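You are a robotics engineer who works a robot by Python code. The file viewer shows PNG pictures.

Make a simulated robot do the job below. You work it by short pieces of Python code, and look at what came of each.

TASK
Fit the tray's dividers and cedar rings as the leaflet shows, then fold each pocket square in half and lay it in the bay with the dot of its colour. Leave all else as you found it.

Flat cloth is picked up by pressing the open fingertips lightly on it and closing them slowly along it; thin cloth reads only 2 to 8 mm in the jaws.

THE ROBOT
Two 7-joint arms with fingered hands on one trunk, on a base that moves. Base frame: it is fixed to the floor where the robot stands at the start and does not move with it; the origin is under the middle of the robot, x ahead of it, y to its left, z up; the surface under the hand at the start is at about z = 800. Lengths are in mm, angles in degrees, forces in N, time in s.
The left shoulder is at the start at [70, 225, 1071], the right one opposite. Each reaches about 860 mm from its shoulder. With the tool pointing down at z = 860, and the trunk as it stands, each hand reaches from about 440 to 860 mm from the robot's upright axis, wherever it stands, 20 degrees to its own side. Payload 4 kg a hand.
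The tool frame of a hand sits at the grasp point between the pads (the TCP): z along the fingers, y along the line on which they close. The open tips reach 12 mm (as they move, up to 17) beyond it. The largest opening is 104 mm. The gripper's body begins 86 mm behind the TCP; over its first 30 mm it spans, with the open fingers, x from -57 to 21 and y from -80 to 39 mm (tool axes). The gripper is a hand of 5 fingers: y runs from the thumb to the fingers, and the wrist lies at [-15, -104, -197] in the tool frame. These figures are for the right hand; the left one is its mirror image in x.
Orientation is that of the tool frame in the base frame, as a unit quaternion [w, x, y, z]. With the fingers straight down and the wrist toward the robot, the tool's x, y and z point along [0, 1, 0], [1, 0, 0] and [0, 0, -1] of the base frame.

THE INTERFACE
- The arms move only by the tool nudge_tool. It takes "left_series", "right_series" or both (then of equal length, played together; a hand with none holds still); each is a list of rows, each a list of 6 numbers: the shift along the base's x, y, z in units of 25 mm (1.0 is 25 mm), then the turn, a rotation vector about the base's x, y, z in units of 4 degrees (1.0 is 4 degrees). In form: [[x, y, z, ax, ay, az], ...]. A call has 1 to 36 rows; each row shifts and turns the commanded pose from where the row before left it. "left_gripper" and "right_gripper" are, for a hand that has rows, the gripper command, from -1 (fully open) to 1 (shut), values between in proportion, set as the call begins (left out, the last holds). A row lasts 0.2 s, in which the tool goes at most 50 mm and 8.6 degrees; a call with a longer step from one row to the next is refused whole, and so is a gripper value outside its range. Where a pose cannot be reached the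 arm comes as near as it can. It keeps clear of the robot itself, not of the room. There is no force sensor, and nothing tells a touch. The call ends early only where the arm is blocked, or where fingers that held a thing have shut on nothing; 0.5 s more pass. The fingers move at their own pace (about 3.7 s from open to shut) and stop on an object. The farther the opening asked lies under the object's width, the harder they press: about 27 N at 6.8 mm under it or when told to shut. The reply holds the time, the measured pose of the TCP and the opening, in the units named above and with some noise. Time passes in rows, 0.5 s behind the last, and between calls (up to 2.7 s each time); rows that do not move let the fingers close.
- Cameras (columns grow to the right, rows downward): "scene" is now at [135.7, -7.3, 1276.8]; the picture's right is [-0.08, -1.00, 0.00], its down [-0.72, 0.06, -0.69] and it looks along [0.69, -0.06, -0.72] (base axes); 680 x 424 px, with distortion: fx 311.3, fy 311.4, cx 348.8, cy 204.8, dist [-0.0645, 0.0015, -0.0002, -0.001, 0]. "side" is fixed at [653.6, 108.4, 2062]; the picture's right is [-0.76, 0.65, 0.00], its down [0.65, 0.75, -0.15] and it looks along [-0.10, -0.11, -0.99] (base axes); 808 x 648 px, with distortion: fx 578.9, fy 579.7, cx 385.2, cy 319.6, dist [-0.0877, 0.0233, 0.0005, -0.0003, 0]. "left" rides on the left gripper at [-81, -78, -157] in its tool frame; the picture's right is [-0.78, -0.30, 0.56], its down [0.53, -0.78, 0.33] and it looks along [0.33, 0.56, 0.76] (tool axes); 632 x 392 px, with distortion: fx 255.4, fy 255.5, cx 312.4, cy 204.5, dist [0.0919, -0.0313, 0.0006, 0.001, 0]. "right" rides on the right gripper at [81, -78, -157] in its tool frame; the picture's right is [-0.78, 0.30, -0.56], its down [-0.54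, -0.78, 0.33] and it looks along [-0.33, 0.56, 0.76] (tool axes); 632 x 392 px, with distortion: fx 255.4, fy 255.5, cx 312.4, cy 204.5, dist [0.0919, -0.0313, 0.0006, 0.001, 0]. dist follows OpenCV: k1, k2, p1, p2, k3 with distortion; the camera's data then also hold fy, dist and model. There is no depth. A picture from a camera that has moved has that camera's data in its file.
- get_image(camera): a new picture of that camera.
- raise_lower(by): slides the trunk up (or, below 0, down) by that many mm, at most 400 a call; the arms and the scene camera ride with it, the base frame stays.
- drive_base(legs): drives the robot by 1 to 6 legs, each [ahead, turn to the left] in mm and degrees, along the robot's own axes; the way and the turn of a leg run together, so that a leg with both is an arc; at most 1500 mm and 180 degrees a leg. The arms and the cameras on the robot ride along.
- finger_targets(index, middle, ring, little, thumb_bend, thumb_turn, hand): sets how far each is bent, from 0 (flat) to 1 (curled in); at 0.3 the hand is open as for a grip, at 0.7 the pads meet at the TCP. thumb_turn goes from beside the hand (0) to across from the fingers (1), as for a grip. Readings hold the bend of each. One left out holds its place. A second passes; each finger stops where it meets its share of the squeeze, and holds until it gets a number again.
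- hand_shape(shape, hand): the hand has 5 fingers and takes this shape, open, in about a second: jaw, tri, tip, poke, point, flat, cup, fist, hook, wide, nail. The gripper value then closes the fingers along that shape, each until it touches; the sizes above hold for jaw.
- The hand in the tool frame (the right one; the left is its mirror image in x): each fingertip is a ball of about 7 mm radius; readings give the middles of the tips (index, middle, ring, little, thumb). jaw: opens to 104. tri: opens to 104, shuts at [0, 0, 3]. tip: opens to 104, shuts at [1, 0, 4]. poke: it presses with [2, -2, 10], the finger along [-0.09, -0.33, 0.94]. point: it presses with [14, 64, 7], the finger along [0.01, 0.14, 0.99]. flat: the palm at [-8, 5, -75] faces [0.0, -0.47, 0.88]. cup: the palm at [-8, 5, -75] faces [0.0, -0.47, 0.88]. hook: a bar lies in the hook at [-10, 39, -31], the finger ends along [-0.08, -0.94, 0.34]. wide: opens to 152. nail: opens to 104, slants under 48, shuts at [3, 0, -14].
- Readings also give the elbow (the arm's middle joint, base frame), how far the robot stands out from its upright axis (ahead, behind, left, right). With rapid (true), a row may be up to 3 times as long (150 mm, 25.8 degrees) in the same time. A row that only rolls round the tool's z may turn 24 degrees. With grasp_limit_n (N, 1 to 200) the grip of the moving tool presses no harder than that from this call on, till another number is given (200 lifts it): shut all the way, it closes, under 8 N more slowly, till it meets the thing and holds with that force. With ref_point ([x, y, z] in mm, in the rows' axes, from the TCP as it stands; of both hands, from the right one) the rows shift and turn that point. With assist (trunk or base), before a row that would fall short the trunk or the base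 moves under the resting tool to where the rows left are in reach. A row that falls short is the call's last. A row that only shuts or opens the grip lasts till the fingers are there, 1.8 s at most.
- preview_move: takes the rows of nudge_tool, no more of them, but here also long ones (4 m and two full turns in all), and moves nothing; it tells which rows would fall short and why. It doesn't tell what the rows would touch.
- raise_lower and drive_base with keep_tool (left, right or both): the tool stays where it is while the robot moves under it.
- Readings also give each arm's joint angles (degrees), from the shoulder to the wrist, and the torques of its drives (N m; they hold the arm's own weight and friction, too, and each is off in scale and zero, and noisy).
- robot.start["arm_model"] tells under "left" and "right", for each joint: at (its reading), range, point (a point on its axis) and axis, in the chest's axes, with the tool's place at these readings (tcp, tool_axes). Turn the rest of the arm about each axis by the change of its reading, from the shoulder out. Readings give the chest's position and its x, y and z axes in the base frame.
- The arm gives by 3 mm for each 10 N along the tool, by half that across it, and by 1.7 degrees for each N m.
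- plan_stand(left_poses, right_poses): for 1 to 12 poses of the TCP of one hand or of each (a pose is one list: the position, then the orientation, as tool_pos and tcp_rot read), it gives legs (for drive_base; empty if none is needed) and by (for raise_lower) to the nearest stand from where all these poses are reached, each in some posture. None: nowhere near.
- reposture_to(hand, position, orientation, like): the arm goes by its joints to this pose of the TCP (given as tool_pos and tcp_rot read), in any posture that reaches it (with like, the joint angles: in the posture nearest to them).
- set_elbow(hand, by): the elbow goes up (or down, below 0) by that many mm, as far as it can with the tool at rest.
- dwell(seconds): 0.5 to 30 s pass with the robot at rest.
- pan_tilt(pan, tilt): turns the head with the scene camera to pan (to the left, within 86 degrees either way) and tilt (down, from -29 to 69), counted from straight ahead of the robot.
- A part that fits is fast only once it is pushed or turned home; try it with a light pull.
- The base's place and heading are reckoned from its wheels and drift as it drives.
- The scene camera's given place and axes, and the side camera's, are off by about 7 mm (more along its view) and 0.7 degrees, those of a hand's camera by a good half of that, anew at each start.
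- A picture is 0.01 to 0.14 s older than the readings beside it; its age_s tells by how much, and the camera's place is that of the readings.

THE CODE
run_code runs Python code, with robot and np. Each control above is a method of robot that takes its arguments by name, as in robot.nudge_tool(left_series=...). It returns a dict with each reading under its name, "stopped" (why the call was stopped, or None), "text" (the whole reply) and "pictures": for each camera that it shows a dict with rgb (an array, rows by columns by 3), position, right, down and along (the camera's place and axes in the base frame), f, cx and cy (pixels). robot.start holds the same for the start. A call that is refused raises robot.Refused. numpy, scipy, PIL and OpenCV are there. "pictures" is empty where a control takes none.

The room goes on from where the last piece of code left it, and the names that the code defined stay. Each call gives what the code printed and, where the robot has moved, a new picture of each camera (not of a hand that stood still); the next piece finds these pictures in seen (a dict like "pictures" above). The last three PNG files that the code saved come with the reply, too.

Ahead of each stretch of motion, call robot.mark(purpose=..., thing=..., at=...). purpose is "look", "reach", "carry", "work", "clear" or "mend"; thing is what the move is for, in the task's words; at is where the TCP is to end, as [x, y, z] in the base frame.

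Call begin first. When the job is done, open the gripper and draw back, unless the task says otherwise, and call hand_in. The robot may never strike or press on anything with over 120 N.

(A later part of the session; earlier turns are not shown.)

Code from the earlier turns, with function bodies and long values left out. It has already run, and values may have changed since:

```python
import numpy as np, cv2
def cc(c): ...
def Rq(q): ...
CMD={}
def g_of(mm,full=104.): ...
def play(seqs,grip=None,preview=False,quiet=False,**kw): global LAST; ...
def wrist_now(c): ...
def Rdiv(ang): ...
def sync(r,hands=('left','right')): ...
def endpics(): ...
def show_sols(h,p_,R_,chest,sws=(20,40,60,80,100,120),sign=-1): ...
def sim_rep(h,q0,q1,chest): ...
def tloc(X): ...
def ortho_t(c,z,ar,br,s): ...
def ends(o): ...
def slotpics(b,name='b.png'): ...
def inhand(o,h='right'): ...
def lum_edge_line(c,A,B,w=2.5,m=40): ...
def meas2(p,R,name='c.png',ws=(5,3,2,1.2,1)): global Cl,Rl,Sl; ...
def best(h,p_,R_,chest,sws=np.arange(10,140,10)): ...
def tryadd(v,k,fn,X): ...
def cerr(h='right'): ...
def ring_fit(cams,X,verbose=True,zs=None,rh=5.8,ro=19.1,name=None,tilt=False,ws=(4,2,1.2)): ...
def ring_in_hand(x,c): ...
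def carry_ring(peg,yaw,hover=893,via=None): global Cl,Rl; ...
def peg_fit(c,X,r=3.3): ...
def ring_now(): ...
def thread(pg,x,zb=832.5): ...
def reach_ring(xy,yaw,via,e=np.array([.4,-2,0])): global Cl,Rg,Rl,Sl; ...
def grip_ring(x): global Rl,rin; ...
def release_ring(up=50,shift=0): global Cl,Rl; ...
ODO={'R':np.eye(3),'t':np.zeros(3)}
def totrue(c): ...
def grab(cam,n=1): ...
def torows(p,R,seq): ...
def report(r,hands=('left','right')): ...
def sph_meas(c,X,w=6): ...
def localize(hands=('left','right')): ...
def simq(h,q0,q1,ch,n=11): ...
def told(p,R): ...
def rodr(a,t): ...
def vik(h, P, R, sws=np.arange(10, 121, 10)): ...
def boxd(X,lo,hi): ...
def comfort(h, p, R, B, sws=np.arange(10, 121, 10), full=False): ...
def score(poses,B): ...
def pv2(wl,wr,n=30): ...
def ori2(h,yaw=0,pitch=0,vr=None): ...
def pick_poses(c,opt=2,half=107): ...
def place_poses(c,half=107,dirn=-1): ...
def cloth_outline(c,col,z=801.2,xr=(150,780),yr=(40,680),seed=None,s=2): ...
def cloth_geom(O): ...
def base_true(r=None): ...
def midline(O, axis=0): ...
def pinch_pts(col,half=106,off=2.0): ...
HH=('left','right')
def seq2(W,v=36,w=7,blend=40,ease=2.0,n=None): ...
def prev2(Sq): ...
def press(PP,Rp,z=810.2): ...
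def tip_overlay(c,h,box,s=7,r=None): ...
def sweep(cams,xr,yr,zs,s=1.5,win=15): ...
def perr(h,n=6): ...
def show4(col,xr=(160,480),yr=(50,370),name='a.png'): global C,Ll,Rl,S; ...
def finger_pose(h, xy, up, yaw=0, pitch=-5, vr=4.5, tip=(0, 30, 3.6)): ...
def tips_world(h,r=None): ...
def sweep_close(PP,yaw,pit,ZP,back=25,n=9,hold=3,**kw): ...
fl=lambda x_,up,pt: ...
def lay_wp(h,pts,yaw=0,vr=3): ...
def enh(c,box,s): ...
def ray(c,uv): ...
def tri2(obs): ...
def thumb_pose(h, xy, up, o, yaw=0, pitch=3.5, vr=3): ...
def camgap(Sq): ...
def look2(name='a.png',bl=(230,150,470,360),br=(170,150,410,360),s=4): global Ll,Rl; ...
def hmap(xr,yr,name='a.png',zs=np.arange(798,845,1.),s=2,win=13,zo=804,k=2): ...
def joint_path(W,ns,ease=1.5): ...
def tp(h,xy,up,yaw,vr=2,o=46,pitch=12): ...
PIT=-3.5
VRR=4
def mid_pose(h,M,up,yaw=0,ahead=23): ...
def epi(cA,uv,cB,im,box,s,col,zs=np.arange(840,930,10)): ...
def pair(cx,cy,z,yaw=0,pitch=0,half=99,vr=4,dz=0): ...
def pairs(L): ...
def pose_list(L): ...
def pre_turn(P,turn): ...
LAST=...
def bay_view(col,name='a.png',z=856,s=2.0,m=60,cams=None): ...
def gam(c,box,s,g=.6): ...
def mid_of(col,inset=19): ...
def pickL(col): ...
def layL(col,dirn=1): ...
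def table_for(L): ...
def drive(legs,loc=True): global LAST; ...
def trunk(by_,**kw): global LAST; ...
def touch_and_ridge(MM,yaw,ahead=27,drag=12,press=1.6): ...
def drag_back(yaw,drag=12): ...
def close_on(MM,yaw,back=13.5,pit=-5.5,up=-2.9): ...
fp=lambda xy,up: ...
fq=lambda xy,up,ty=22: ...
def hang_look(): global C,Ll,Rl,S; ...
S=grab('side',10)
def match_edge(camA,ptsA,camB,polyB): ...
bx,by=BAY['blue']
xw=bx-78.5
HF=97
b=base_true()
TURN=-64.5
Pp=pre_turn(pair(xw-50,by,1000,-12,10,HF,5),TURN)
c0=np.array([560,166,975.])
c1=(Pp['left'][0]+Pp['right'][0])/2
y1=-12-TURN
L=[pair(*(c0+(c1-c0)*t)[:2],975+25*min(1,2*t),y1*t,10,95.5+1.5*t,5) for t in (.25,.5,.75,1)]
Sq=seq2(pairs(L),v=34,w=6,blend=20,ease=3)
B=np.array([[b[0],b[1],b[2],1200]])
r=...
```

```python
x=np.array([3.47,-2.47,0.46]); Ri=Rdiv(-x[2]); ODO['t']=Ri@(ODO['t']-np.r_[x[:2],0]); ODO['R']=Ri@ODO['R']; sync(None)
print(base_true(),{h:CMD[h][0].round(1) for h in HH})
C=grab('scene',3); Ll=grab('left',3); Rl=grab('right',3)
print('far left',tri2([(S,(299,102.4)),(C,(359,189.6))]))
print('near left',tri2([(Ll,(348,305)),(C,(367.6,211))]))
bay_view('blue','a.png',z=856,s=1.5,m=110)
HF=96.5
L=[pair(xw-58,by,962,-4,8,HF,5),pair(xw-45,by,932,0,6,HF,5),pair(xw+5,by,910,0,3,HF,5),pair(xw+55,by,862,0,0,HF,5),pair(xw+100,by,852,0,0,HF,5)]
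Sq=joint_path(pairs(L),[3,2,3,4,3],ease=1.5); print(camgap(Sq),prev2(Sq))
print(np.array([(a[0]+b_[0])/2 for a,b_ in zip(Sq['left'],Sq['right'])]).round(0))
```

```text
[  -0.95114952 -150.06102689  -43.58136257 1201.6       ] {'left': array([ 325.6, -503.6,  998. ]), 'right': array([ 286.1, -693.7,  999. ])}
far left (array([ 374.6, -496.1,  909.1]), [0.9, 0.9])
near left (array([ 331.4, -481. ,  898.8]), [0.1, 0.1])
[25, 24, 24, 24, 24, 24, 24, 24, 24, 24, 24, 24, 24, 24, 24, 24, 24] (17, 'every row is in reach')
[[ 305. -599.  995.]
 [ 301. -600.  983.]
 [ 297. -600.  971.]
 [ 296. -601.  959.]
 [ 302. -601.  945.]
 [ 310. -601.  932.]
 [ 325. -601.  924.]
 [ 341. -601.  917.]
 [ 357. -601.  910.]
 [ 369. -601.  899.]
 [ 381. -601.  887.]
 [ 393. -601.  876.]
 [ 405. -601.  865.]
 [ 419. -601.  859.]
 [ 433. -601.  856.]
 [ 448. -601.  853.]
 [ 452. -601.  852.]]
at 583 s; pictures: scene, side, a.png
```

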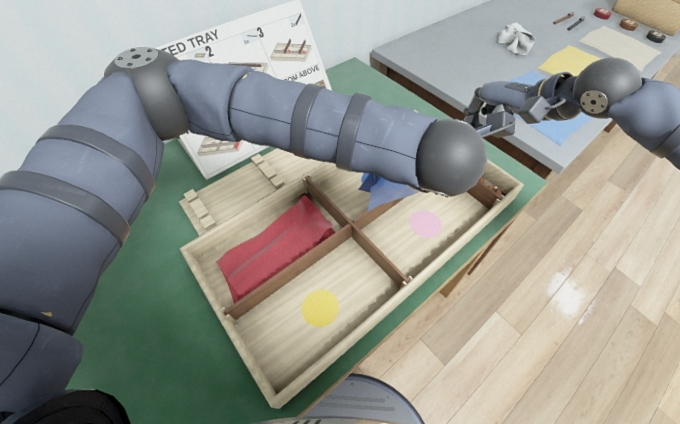

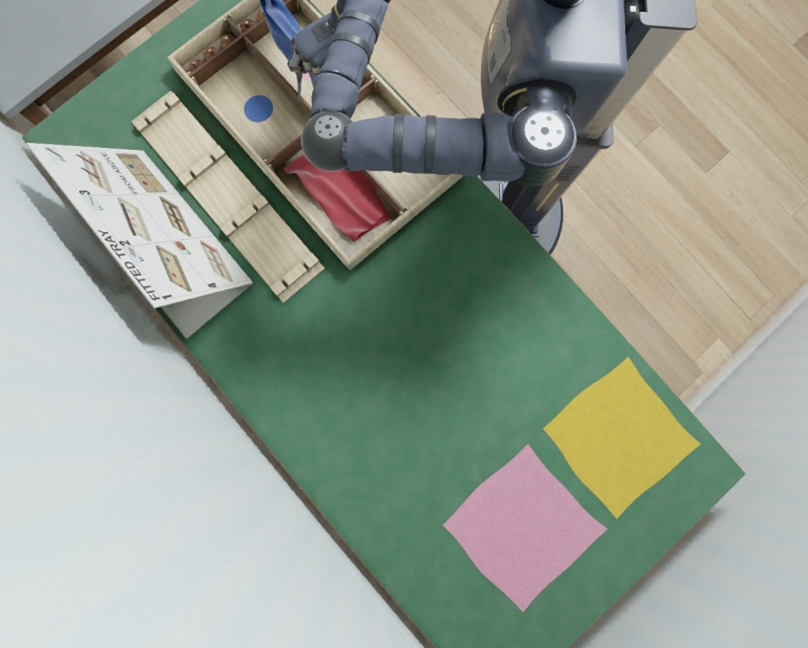

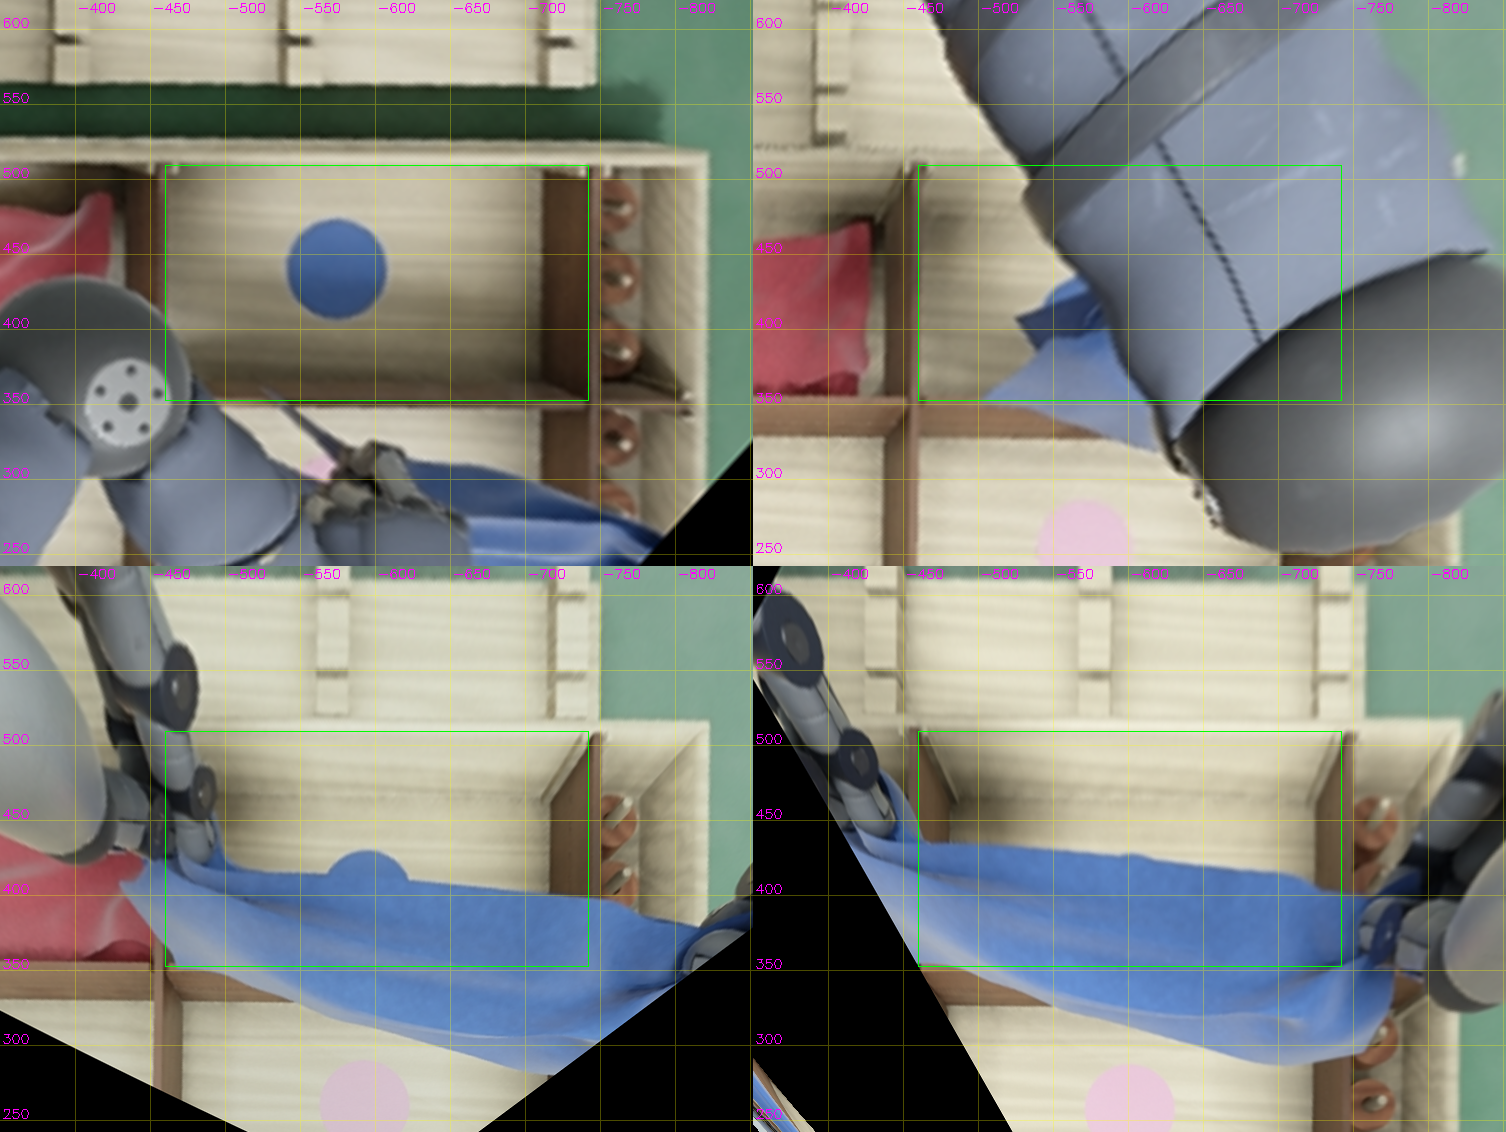

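```python
L=[pair(xw-70,by,965,-2,9,HF,5),pair(xw-66,by,930,0,6,HF,5),pair(xw+0,by,912,0,3,HF,5),pair(xw+55,by,864,0,0,HF,5),pair(xw+98,by,853,0,0,HF,5)]
Sq=joint_path(pairs(L),[3,2,4,4,3],ease=1.5); print(camgap(Sq)); pv=prev2(Sq); print(pv)
if 'every row' in pv[1]:
    robot.mark(purpose='carry',thing='blue pocket square',at=[xw+98,by,853])
    r=play(Sq)
    S=grab('side',3); C=grab('scene',2); Ll=grab('left',2); Rl=grab('right',2)
    bay_view('blue','a.png',z=815,s=2.0,m=50)
    print({h:tips_world(h) for h in HH})
```

```text
[25, 24, 24, 24, 24, 24, 24, 24, 24, 24, 24, 24, 24, 24, 24, 24, 24, 24]
(18, 'every row is in reach')
left pos [ 449.7 -505.   853. ] err [-0.8 -0.5  0. ] roterr [-0.1 -0.4 -0.1] open 0.0 q [81.1, 14.3, -105.8, 89.5, 47.4, -90.1, 128.7]
right pos [ 449.9 -697.6  853.9] err [-0.6 -0.1  0.9] roterr [-0.1 -0.  -0. ] open 1.8 q [72.1, 18.7, -82.0, 48.0, 93.3, -46.3, -21.1]
t 586.9 stopped None chest [0.9, -153.1, 1201.3] base [-0.6, -153.0, -43.5]
{'left': [[454.5, -515.5, 843.2], [463.7, -496.8, 843.5], [455.3, -503.9, 844.7]], 'right': [[461.6, -696.1, 843.1], [442.8, -708.1, 850.6], [450.2, -692.8, 846.1]]}
at 587 s; pictures: scene, right, left, side, a.png
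```

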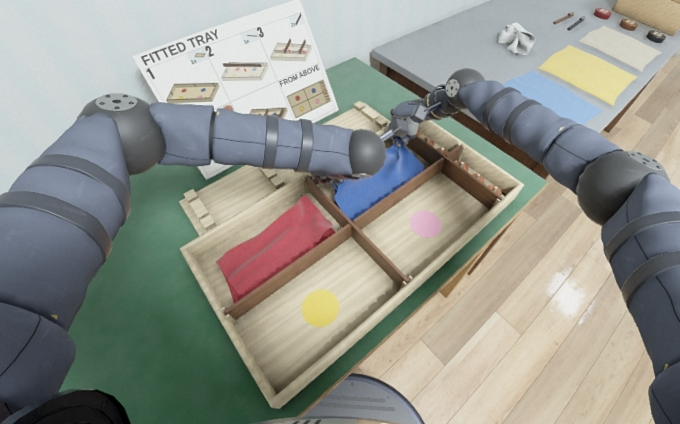

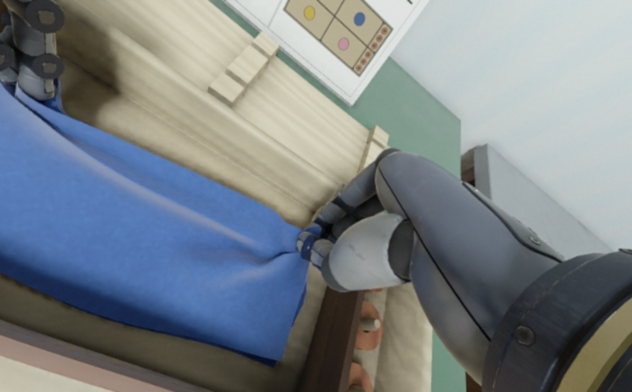

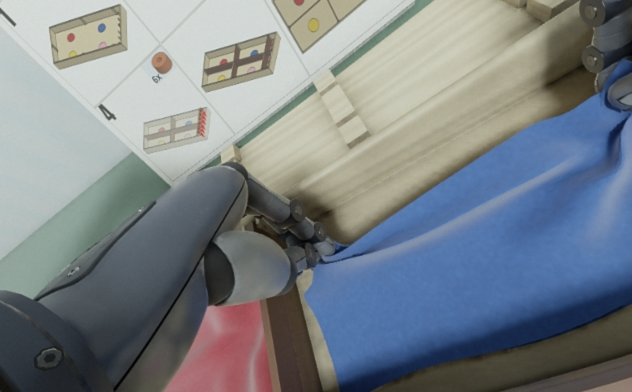

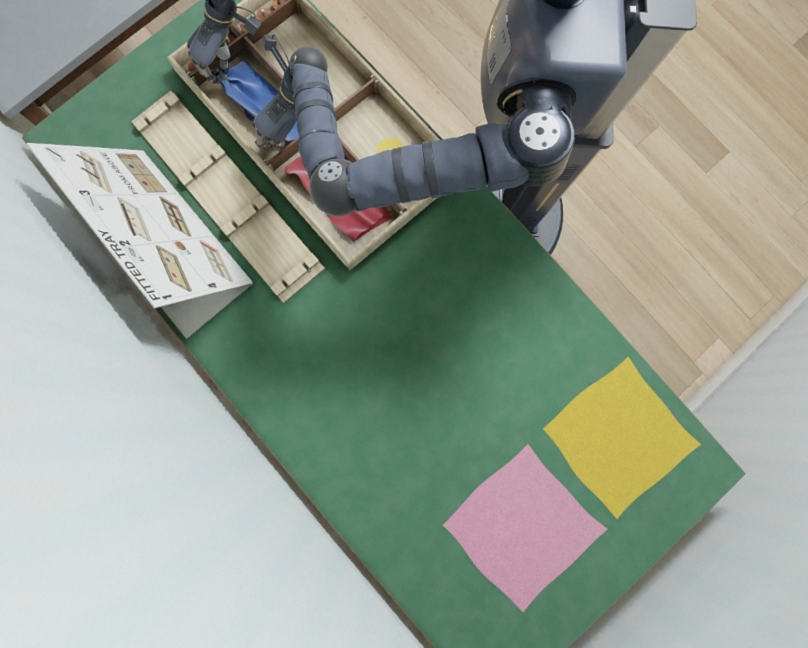

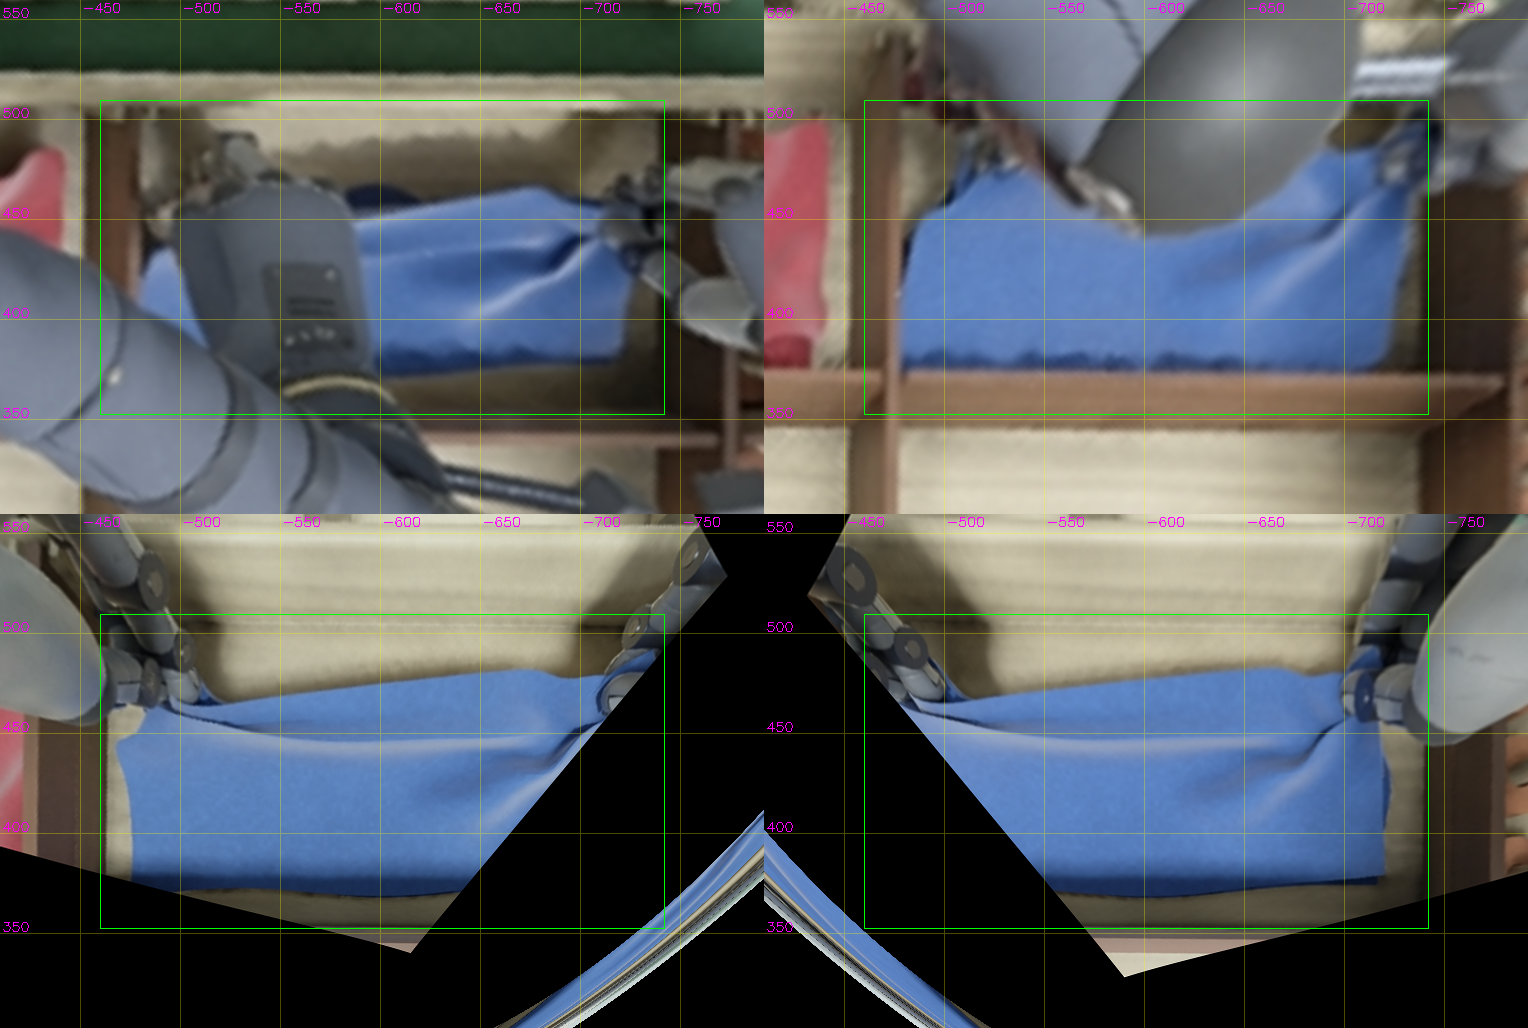

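```python
robot.mark(purpose='carry',thing='blue pocket square',at=[xw+109,by,848])
Sq=joint_path(pairs([pair(xw+109,by,848,0,0,HF,5)]),[2],ease=1); r=play(Sq,quiet=True)
robot.mark(purpose='clear',thing='blue pocket square',at=[xw+105,by,915])
Sq=joint_path(pairs([pair(xw+111,by,849,0,0,HF,5),pair(xw+112,by,868,0,0,HF,5),pair(xw+100,by,915,0,3,HF+3,5)]),[4,3,3],ease=1.5)
r=play(Sq,{h:g_of(30) for h in HH})
S=grab('side',3); C=grab('scene',2); Ll=grab('left',2); Rl=grab('right',2)
bay_view('blue','a.png',z=813,s=2.0,m=50)
```

```text
left pos [ 451.6 -501.7  914.5] err [-0.9 -0.2 -0.5] roterr [-0.   0.2 -0. ] open 29.4 q [86.7, 15.7, -103.0, 94.7, 50.4, -96.3, 127.5]
right pos [ 452.  -700.7  915.4] err [-0.5 -0.2  0.4] roterr [ 0.2  0.2 -0. ] open 29.4 q [76.9, 22.7, -81.8, 55.0, 94.0, -48.0, -16.8]
t 592.1 stopped None chest [1.1, -153.0, 1201.5] base [-0.6, -153.0, -43.5]
at 592 s; pictures: scene, right, left, side, a.png
```

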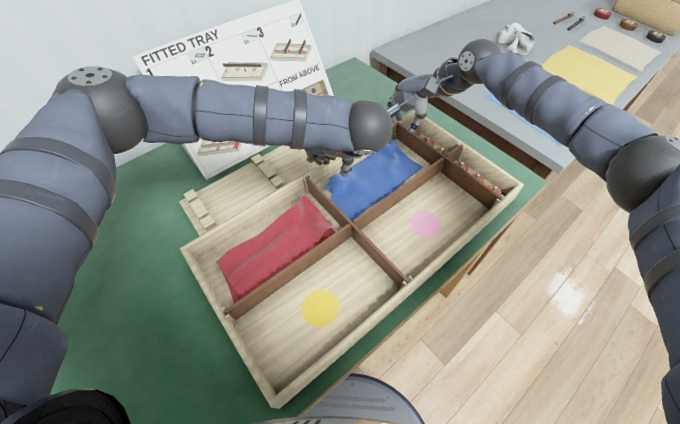

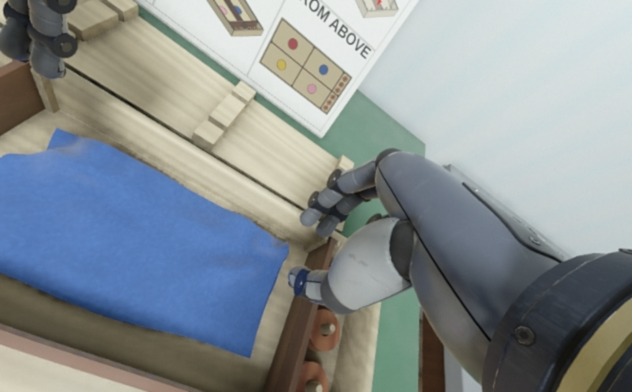

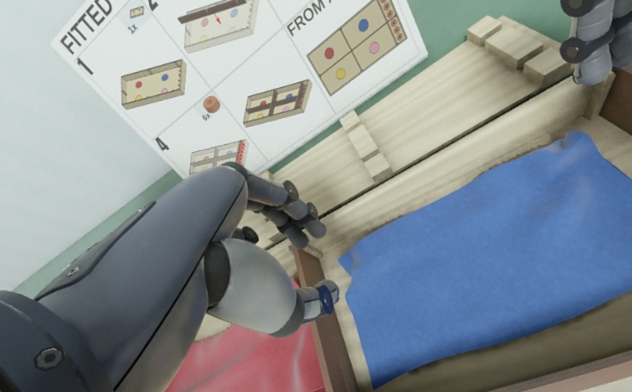

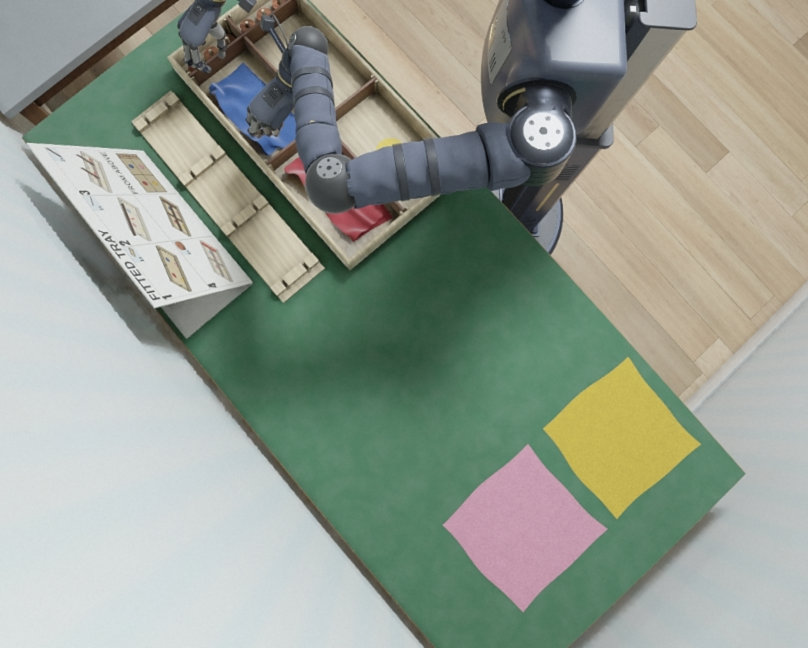

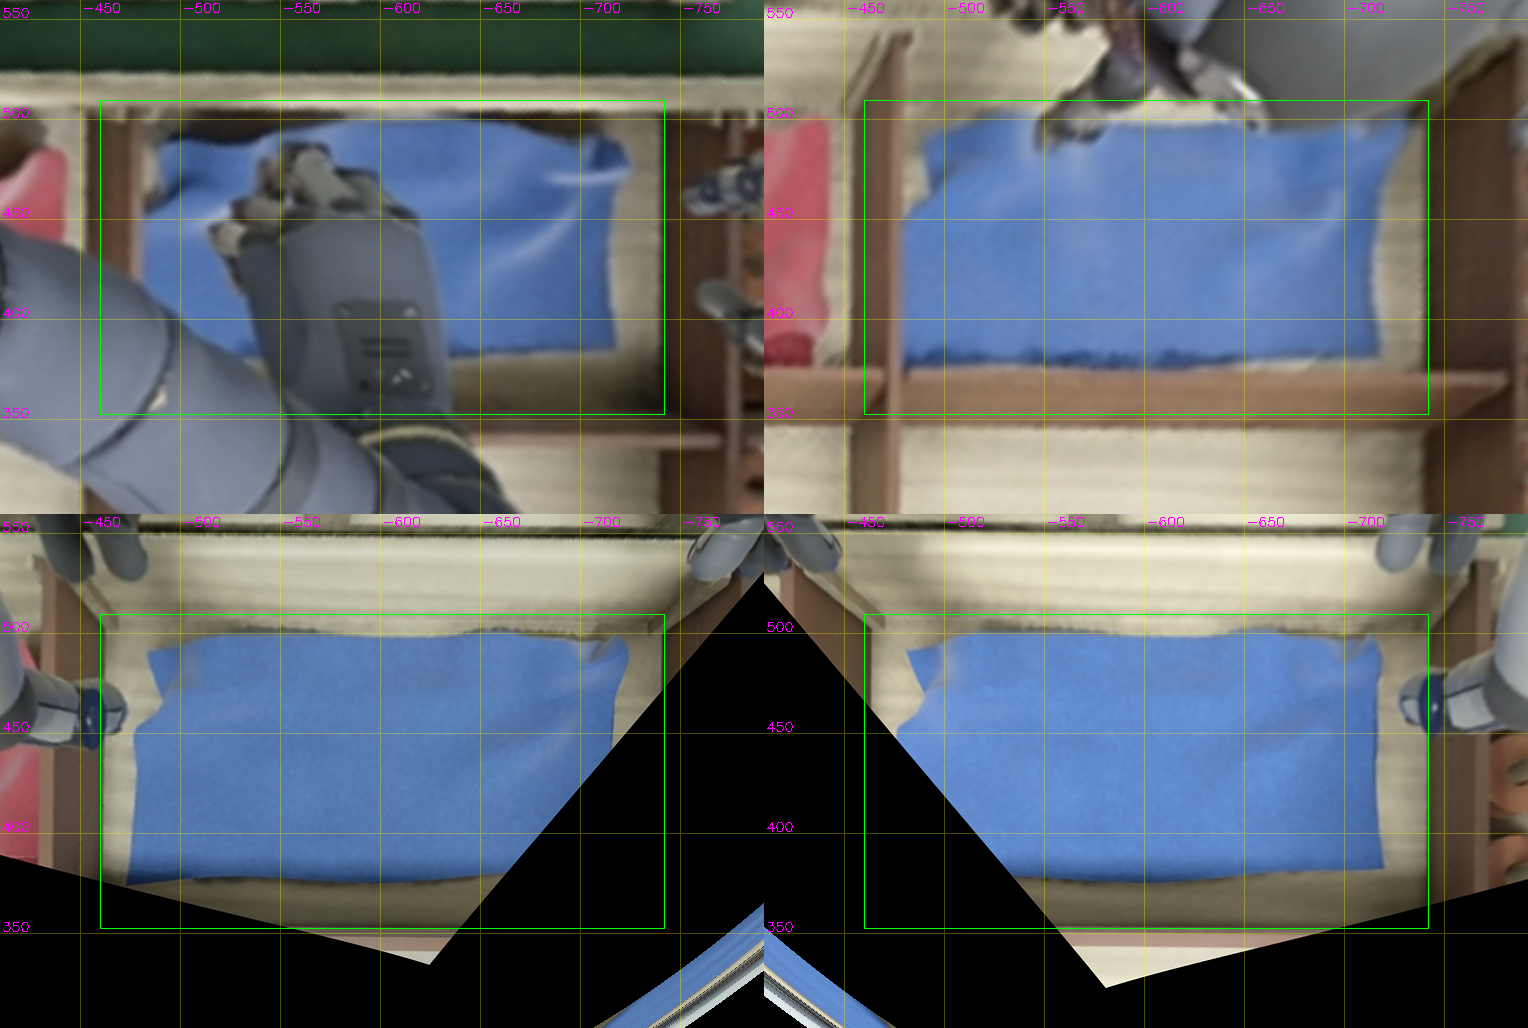

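```python
print(mid_of('yellow'),mid_of('pink'))
xs=np.arange(-300,1,25.); ys=np.arange(-100,251,25.); 
def best_over_heading(L,hds,cz,xs,ys):
    B=np.array([[x,y,h_,cz] for x in xs for y in ys for h_ in hds]); s=score(pose_list(L),B).reshape(len(xs),len(ys),len(hds)); return s.max(2),np.array(hds)[s.argmax(2)]
np.set_printoptions(linewidth=200)
sp,hp=best_over_heading(pickL('yellow'),np.arange(10,61,10.),1200,xs,ys)
sl_,hl_=best_over_heading(layL('yellow',-1),np.arange(-60,1,10.),1200,xs,ys)
sa,ha=best_over_heading(layL('yellow',1),np.arange(-60,1,10.),1200,xs,ys)
print(ys); print(np.c_[xs,sp].round(0)); print(np.c_[xs,sl_].round(0)); print(np.c_[xs,sa].round(0))
```

```text
(array([315.125, 509.875]), -2.4795370529440985, 105.24132263462104) (array([605.125, 507.875]), 1.4421872761874068, 105.1643316335251)
[-100.  -75.  -50.  -25.    0.   25.   50.   75.  100.  125.  150.  175.  200.  225.  250.]
[[-300. -147. -126. -105.  -84.  -64.  -49.  -36.  -23.  -10.    1.   12.   22.   31.   35.   35.]
 [-275. -135. -114.  -93.  -72.  -51.  -31.  -16.   -2.   10.   18.   23.   29.   32.   32.   32.]
 [-250. -124. -103.  -81.  -60.  -39.  -18.   -4.    7.   13.   19.   24.   29.   30.   30.   29.]
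 [-225. -107.  -89.  -70.  -49.  -27.  -17.    1.    8.   15.   28.   30.   29.   29.   30.   29.]
 [-200.  -90.  -72.  -55.  -38.  -20.   -7.    8.   22.   25.   28.   28.   27.   28.   30.   30.]
 [-175.  -74.  -56.  -38.  -21.   -5.   11.   18.   21.   23.   26.   25.   25.   26.   28.   27.]
 [-150.  -58.  -40.  -22.   -4.    8.   13.   16.   22.   21.   23.   23.   22.   24.   25.   25.]
 [-125.  -47.  -24.  -20.    0.    7.   12.   20.   20.   19.   21.   21.   20.   22.   23.   22.]
 [-100.  -41.  -22.  -10.    0.   11.   18.   19.   18.   17.   19.   19.   18.   20.   20.   19.]
 [ -75.  -36.  -25.   -8.   10.   13.   16.   17.   16.   15.   17.   17.   16.   17.   17.   14.]
 [ -50.  -32.  -13.    6.    9.   11.   14.   15.   14.   14.   15.   15.   14.   14.   13.   12.]
 [ -25.  -19.   -1.    3.    6.   13.   12.   13.   13.   12.   12.   13.   13.   12.   12.    9.]
 [   0.  -12.   -4.    1.   12.   12.   11.   10.   12.   11.   11.   11.   11.   11.    8.    5.]]
[[-300.   35.   31.   31.   31.   30.   28.   22.   11.   -1.  -13.  -26.  -44.  -64.  -84. -105.]
 [-275.   32.   30.   28.   28.   29.   26.   24.   19.   13.    5.  -12.  -29.  -50.  -71.  -92.]
 [-250.   28.   29.   26.   27.   26.   27.   28.   19.   14.    8.   -2.  -15.  -36.  -58.  -79.]
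 [-225.   25.   26.   25.   26.   24.   25.   26.   23.   22.   14.    3.  -14.  -24.  -45.  -61.]
 [-200.   22.   22.   23.   24.   21.   22.   23.   21.   21.   19.   16.    6.  -10.  -26.  -42.]
 [-175.   19.   20.   21.   21.   19.   20.   21.   19.   20.   16.   14.    9.    4.   -7.  -24.]
 [-150.   16.   17.   18.   18.   16.   18.   19.   17.   20.   20.   18.    8.    3.   -3.  -10.]
 [-125.   13.   15.   16.   15.   15.   16.   16.   15.   16.   18.   15.   15.    9.   -4.  -12.]
 [-100.   11.   13.   14.   11.   13.   14.   12.   14.   15.   15.   15.   12.   10.    7.   -8.]
 [ -75.    4.    9.   10.    8.   10.   11.    9.   12.   14.   12.   14.   15.    7.    5.   -0.]
 [ -50.   -6.   -0.    1.    5.    7.    7.    6.   10.   10.   10.   12.   14.   12.    5.   -3.]
 [ -25.  -17.   -9.   -1.    1.    4.    4.    5.    8.    6.    8.   12.   10.    8.    8.    3.]
 [   0.  -22.  -18.   -9.   -2.   -3.    3.    2.    4.    4.    6.    9.    7.   11.    5.    4.]]
[[-300.   17.   22.   26.   27.   24.   21.   19.   16.   12.    3.  -13.  -30.  -51.  -72.  -93.]
 [-275.   15.   19.   21.   23.   22.   22.   22.   22.   11.    7.   -4.  -17.  -38.  -59.  -76.]
 [-250.   12.   14.   16.   19.   20.   20.   20.   20.   17.   16.    4.  -10.  -25.  -41.  -57.]
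 [-225.    7.    9.   13.   16.   17.   18.   18.   17.   14.   13.   10.    7.   -7.  -23.  -40.]
 [-200.    3.    7.   12.   14.   15.   16.   16.   15.   15.   16.    7.    5.    1.   -5.  -22.]
 [-175.    2.    7.   10.   13.   13.   14.   14.   13.   14.   14.   13.    9.   -1.   -5.  -18.]
 [-150.    0.    4.    7.    9.   12.   13.   11.   12.   12.   13.   10.    8.    7.   -6.  -13.]
 [-125.  -11.   -4.    2.    6.    9.    9.    9.   10.   11.   10.   10.    7.    3.    1.   -7.]
 [-100.  -21.  -13.   -4.   -0.    4.    6.    7.    9.    8.    9.    9.   10.    7.   -2.   -5.]
 [ -75.  -22.  -22.  -12.   -1.   -1.    1.    5.    6.    5.    8.    8.    8.    6.    4.   -8.]
 [ -50.  -22.  -22.  -18.   -7.    0.   -1.    2.    2.    3.    6.    6.    7.    3.    2.   -1.]
 [ -25.  -22.  -22.  -22.  -13.   -3.   -1.   -1.   -2.    1.    4.    3.    6.    6.   -2.   -4.]
 [   0.  -22.  -22.  -22.  -20.   -9.    0.   -2.   -4.   -1.   -0.    1.    5.    5.    4.   -7.]]
at 592 s; pictures: none, as the robot has not moved
```

```python
for (x_,y_) in ((-200,100),(-215,95),(-225,100),(-210,110)):
    hd=np.arange(15,51,5.); B=np.array([[x_,y_,h_,1200] for h_ in hd]); print((x_,y_),'pick',dict(zip(hd,score(pose_list(pickL('yellow')),B).round(0))))
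    hd=np.arange(-60,-19,5.); B=np.array([[x_,y_,h_,1200] for h_ in hd]); print('   lay',dict(zip(hd,score(pose_list(layL('yellow',1)),B).round(0))))
```

```text
(-200, 100) pick {15.0: 8.0, 20.0: 15.0, 25.0: 21.0, 30.0: 25.0, 35.0: 17.0, 40.0: -3.0, 45.0: -22.0, 50.0: -42.0}
   lay {-60.0: -46.0, -55.0: -26.0, -50.0: -6.0, -45.0: 14.0, -40.0: 15.0, -35.0: 16.0, -30.0: 12.0, -25.0: 9.0, -20.0: 5.0}
(-215, 95) pick {15.0: 6.0, 20.0: 14.0, 25.0: 21.0, 30.0: 21.0, 35.0: 2.0, 40.0: -17.0, 45.0: -37.0, 50.0: -57.0}
   lay {-60.0: -56.0, -55.0: -36.0, -50.0: -16.0, -45.0: 4.0, -40.0: 16.0, -35.0: 17.0, -30.0: 14.0, -25.0: 11.0, -20.0: 7.0}
(-225, 100) pick {15.0: 6.0, 20.0: 15.0, 25.0: 22.0, 30.0: 15.0, 35.0: -4.0, 40.0: -23.0, 45.0: -43.0, 50.0: -62.0}
   lay {-60.0: -67.0, -55.0: -47.0, -50.0: -27.0, -45.0: -7.0, -40.0: 13.0, -35.0: 18.0, -30.0: 14.0, -25.0: 11.0, -20.0: 7.0}
(-210, 110) pick {15.0: 10.0, 20.0: 17.0, 25.0: 23.0, 30.0: 27.0, 35.0: 14.0, 40.0: -6.0, 45.0: -25.0, 50.0: -45.0}
   lay {-60.0: -60.0, -55.0: -40.0, -50.0: -20.0, -45.0: 0.0, -40.0: 16.0, -35.0: 17.0, -30.0: 12.0, -25.0: 8.0, -20.0: 4.0}
at 592 s; pictures: none, as the robot has not moved
```

```python
b=base_true(); tgt=np.array([-200,105.]); dv=tgt-b[:2]; chord=np.degrees(np.arctan2(-dv[1],-dv[0])); turn1=2*(chord-b[2]); Ln=np.linalg.norm(dv); arc=Ln*(np.radians(turn1)/2)/np.sin(np.radians(turn1)/2)
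legs=[[-arc,turn1],[0,28-(b[2]+turn1)]]; print(legs)
robot.mark(purpose='reach',thing='yellow pocket square',at=[315,510,915])
r=drive(legs,loc=False)
S=grab('side',8)
for h in HH:
    w_=wrist_now(grab(h,1)); m,n=sph_meas(cc(S),w_); print(h,(m-w_).round(1),n)
```

```text
[[-324.7134959269532, -16.900536740591036], [0, 88.4818993074503]]
stopped None [-200.5, 112.4, 24.9]
[-200.5  115.6   24.8 1201.5] {'left': array([290.7, 404.4, 915.1]), 'right': array([476.8, 331.1, 914.9])}
left [ 2.5 -4.9  0. ] 44
right [ 1.7 -5.6  0. ] 31
at 599 s; pictures: scene, right, left, side
```

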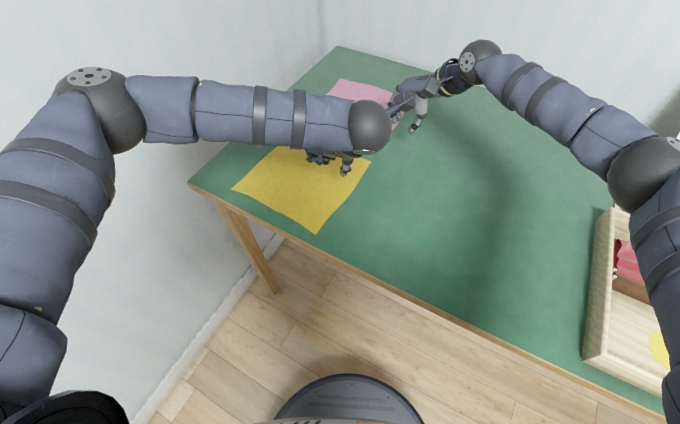

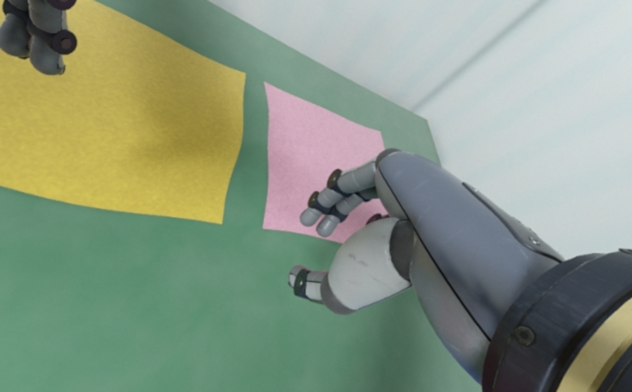

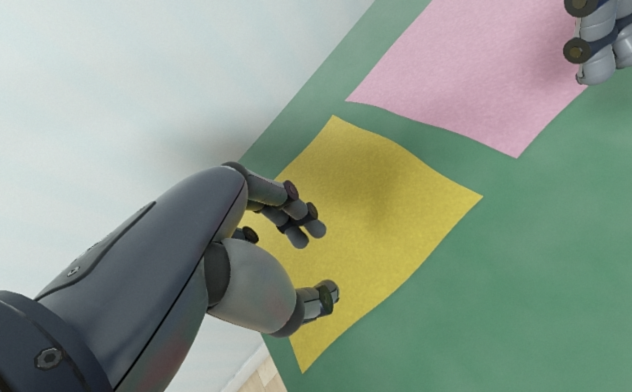

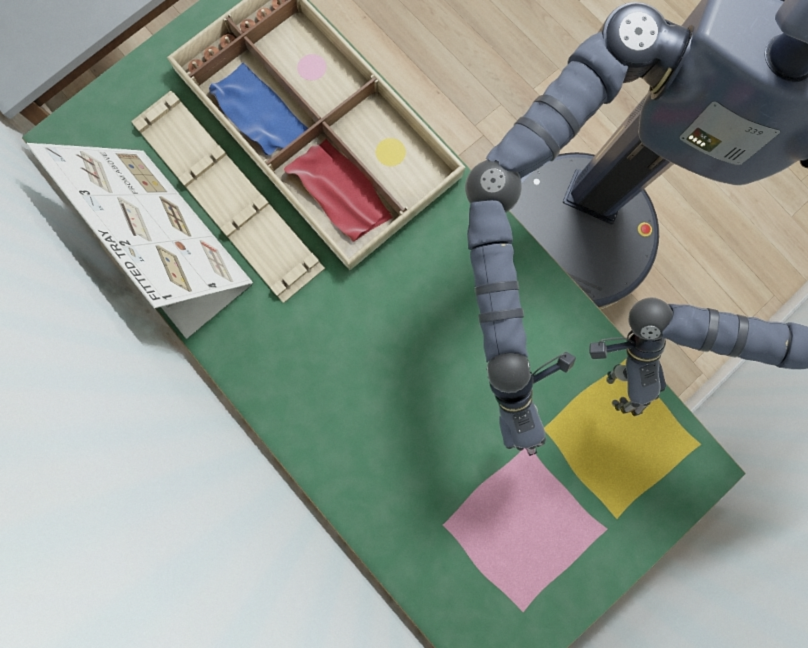

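```python
localize(); print(base_true().round(1),{h:CMD[h][0].round(1) for h in HH})
print([ (k,LAST[k]) for k in LAST if 'elbow' in k or 'out' in k])
show4('yellow',xr=(150,480),yr=(345,675))
print(PIT,VRR)
```

```text
left wrist off by [ 2.5 -4.9  0. ] inliers 43
right wrist off by [ 1.7 -5.5  0. ] inliers 32
correction [ 1.04 -3.8  -0.23]
[-199.   112.6   24.6 1201.5] {'left': array([293.3, 399.4, 915.1]), 'right': array([479.2, 325.4, 914.9])}
[('left_elbow', [29.0, 544.0, 1178.0]), ('right_elbow', [279.0, -37.0, 1133.0]), ('stands out', [770.0, 270.0, 360.0, 410.0])]
-3.5 4
at 599 s; pictures: a.png
```

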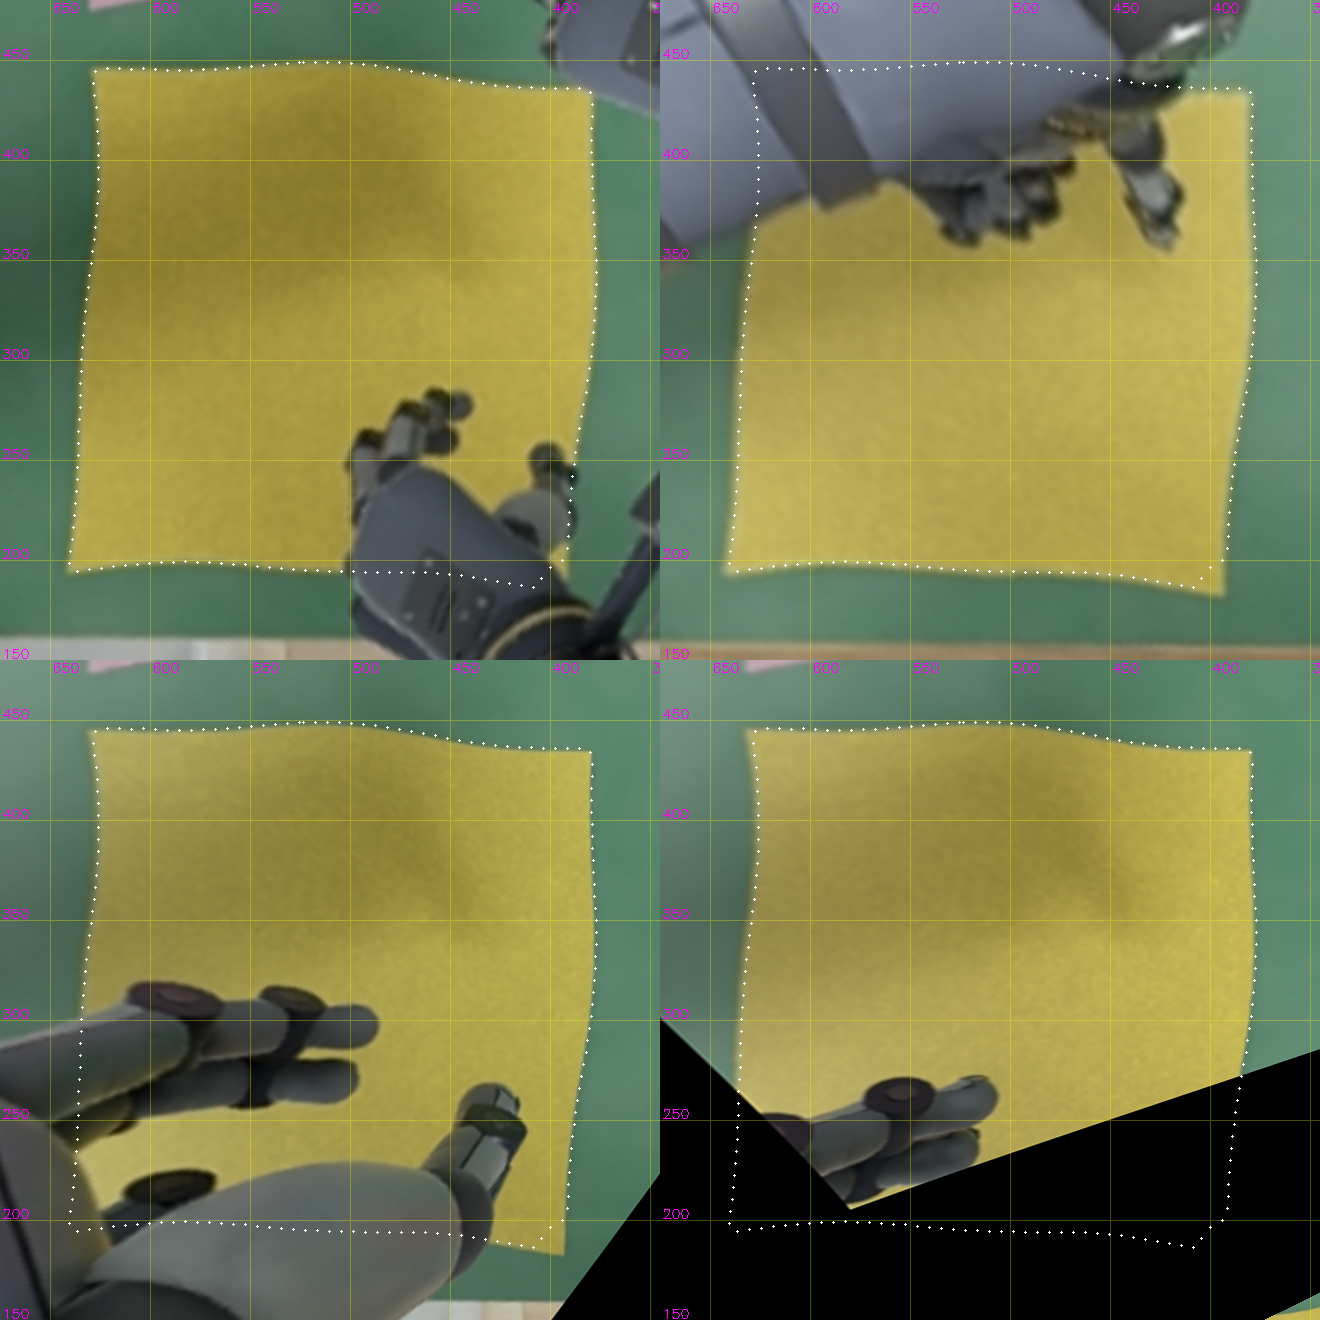

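```python
VRR=0.8
MM={'right':np.array([310.0,397.5]),'left':np.array([320.5,614.0])}; YW=-2.6
cN=(CMD['left'][0]+CMD['right'][0])/2; yN=base_true()[2]+43.6
hov={h:mid_pose(h,MM[h],20,YW,27) for h in HH}; cH=(hov['left'][0]+hov['right'][0])/2; hfH=np.linalg.norm(hov['left'][0]-hov['right'][0])/2; print(cN,yN,cH,hfH)
L=[pair(*(cN+(cH-cN)*t)[:2],cN[2]+(cH[2]+12-cN[2])*t**2,yN+(YW-yN)*t,3-6.5*t,99.5+(hfH-99.5)*t,5+(VRR-5)*t) for t in (.2,.4,.6,.8,1)]
W=pairs(L)
for h in HH: W[h]+= [mid_pose(h,MM[h],4,YW,27),mid_pose(h,MM[h],-1.6,YW,27)]
Sq=joint_path(W,[2,2,2,2,2.3,3,2],ease=2); print(camgap(Sq),prev2(Sq))
print([ (a[0].round(0).tolist()) for a in Sq['left']])
```

```text
[386.25066632 362.42569005 914.99865568] 68.18857498282728 [320.52976404 505.51024732 833.23521789] 108.43349815227089
[30, 28, 28, 27, 27, 26, 26, 25, 25, 24, 23, 24, 24, 24, 24, 24, 24, 24] (18, 'every row is in reach')
[[293.0, 406.0, 915.0], [292.0, 424.0, 914.0], [291.0, 448.0, 912.0], [292.0, 471.0, 909.0], [294.0, 494.0, 904.0], [297.0, 516.0, 898.0], [300.0, 537.0, 892.0], [305.0, 556.0, 883.0], [310.0, 575.0, 874.0], [316.0, 590.0, 864.0], [321.0, 603.0, 853.0], [325.0, 613.0, 843.0], [326.0, 614.0, 834.0], [326.0, 614.0, 826.0], [326.0, 614.0, 818.0], [326.0, 614.0, 815.0], [326.0, 614.0, 813.0], [326.0, 614.0, 812.0]]
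at 599 s; pictures: scene, side
```

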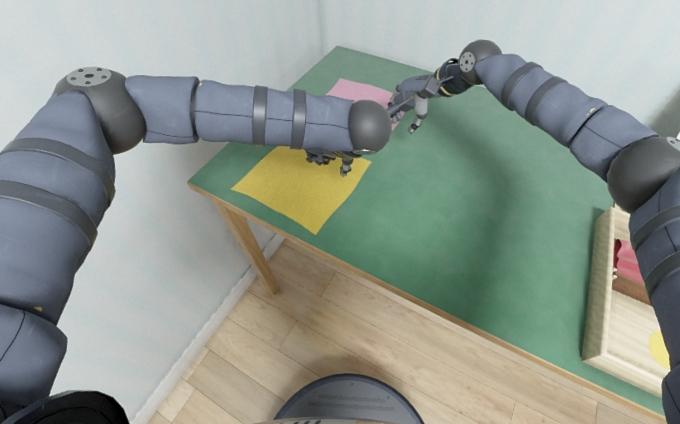

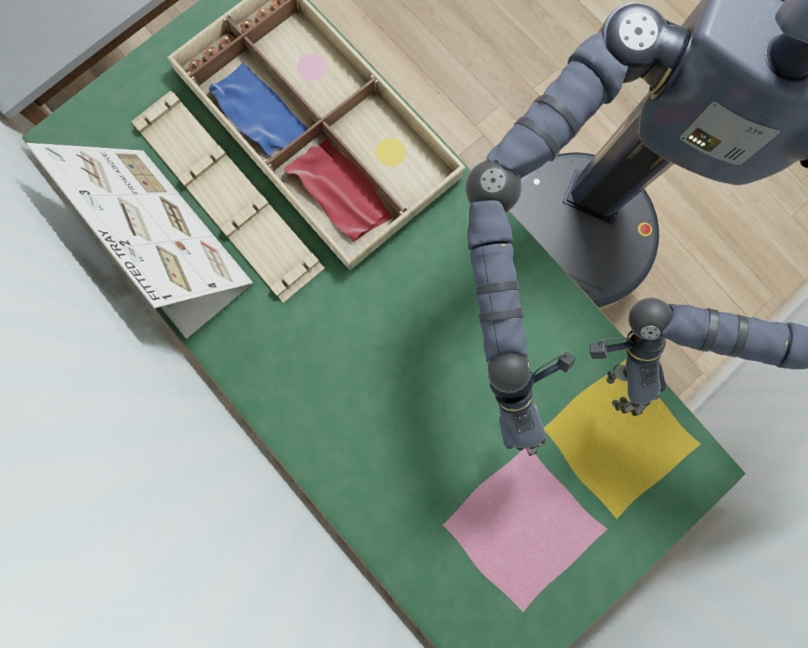

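```python
robot.mark(purpose='reach',thing='yellow pocket square',at=[320,506,812])
r=play(Sq)
for h in HH: print(h,perr(h),tips_world(h),LAST[h+'_fingertips'][0],LAST[h+'_fingertips'][1],LAST[h+'_fingertips'][4],LAST[h+'_elbow'])
look2(bl=(200,120,500,380),br=(130,120,430,380),s=3)
```

```text
left pos [326.  614.4 813.3] err [0.2 0.6 1.4] roterr [ 0.  -0.   0.2] open 29.4 q [78.0, 34.5, -104.4, 58.0, 96.8, -33.4, -5.2]
right pos [314.9 397.5 813. ] err [-0.4  0.3  1.7] roterr [ 0.1  0.1 -0. ] open 29.7 q [71.2, 0.0, -97.1, 67.9, 41.3, -82.7, 104.6]
t 602.4 stopped None chest [-202.1, 110.0, 1201.0] base [-200.5, 112.4, 24.9]
left (array([0.21, 0.44, 1.63]), array([-0.01, -0.11,  0.27])) [[346.7, 604.1, 801.3], [347.9, 622.1, 801.3], [302.9, 614.4, 803.6]] [-9.4, 21.4, 4.1] [8.7, 21.9, 3.9] [-0.9, -22.9, 3.1] [-55.0, 615.0, 1137.0]
right (array([-0.33,  0.24,  1.42]), array([ 0.06, -0.  ,  0.01])) [[336.6, 405.9, 801.1], [335.8, 388.4, 800.8], [291.9, 398.1, 803.5]] [9.3, 21.6, 4.0] [-8.2, 21.6, 4.0] [-0.5, -22.9, 2.9] [231.0, 85.0, 1092.0]
left [[346.7, 604.1, 801.3], [347.9, 622.1, 801.3], [302.9, 614.4, 803.6]] (array([0.21, 0.44, 1.63]), array([-0.01, -0.11,  0.27])) [0.59, 0.59, 0.95, 0.96, 0.59, 1.0] [-9.4, 21.4, 4.1] [8.7, 21.9, 3.9] [-0.9, -22.9, 3.1] [16.18, -0.31, 4.81, -0.17, -0.14, 0.43, -0.12]
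right [[336.6, 405.9, 801.1], [335.8, 388.4, 800.8], [291.9, 398.1, 803.5]] (array([-0.33,  0.24,  1.42]), array([ 0.06, -0.  ,  0.01])) [0.59, 0.58, 0.95, 0.96, 0.59, 1.0] [9.3, 21.6, 4.0] [-8.2, 21.6, 4.0] [-0.5, -22.9, 2.9] [13.16, -3.05, 7.12, 1.88, -0.43, -0.1, -0.02]
at 602 s; pictures: scene, right, left, side, a.png
```

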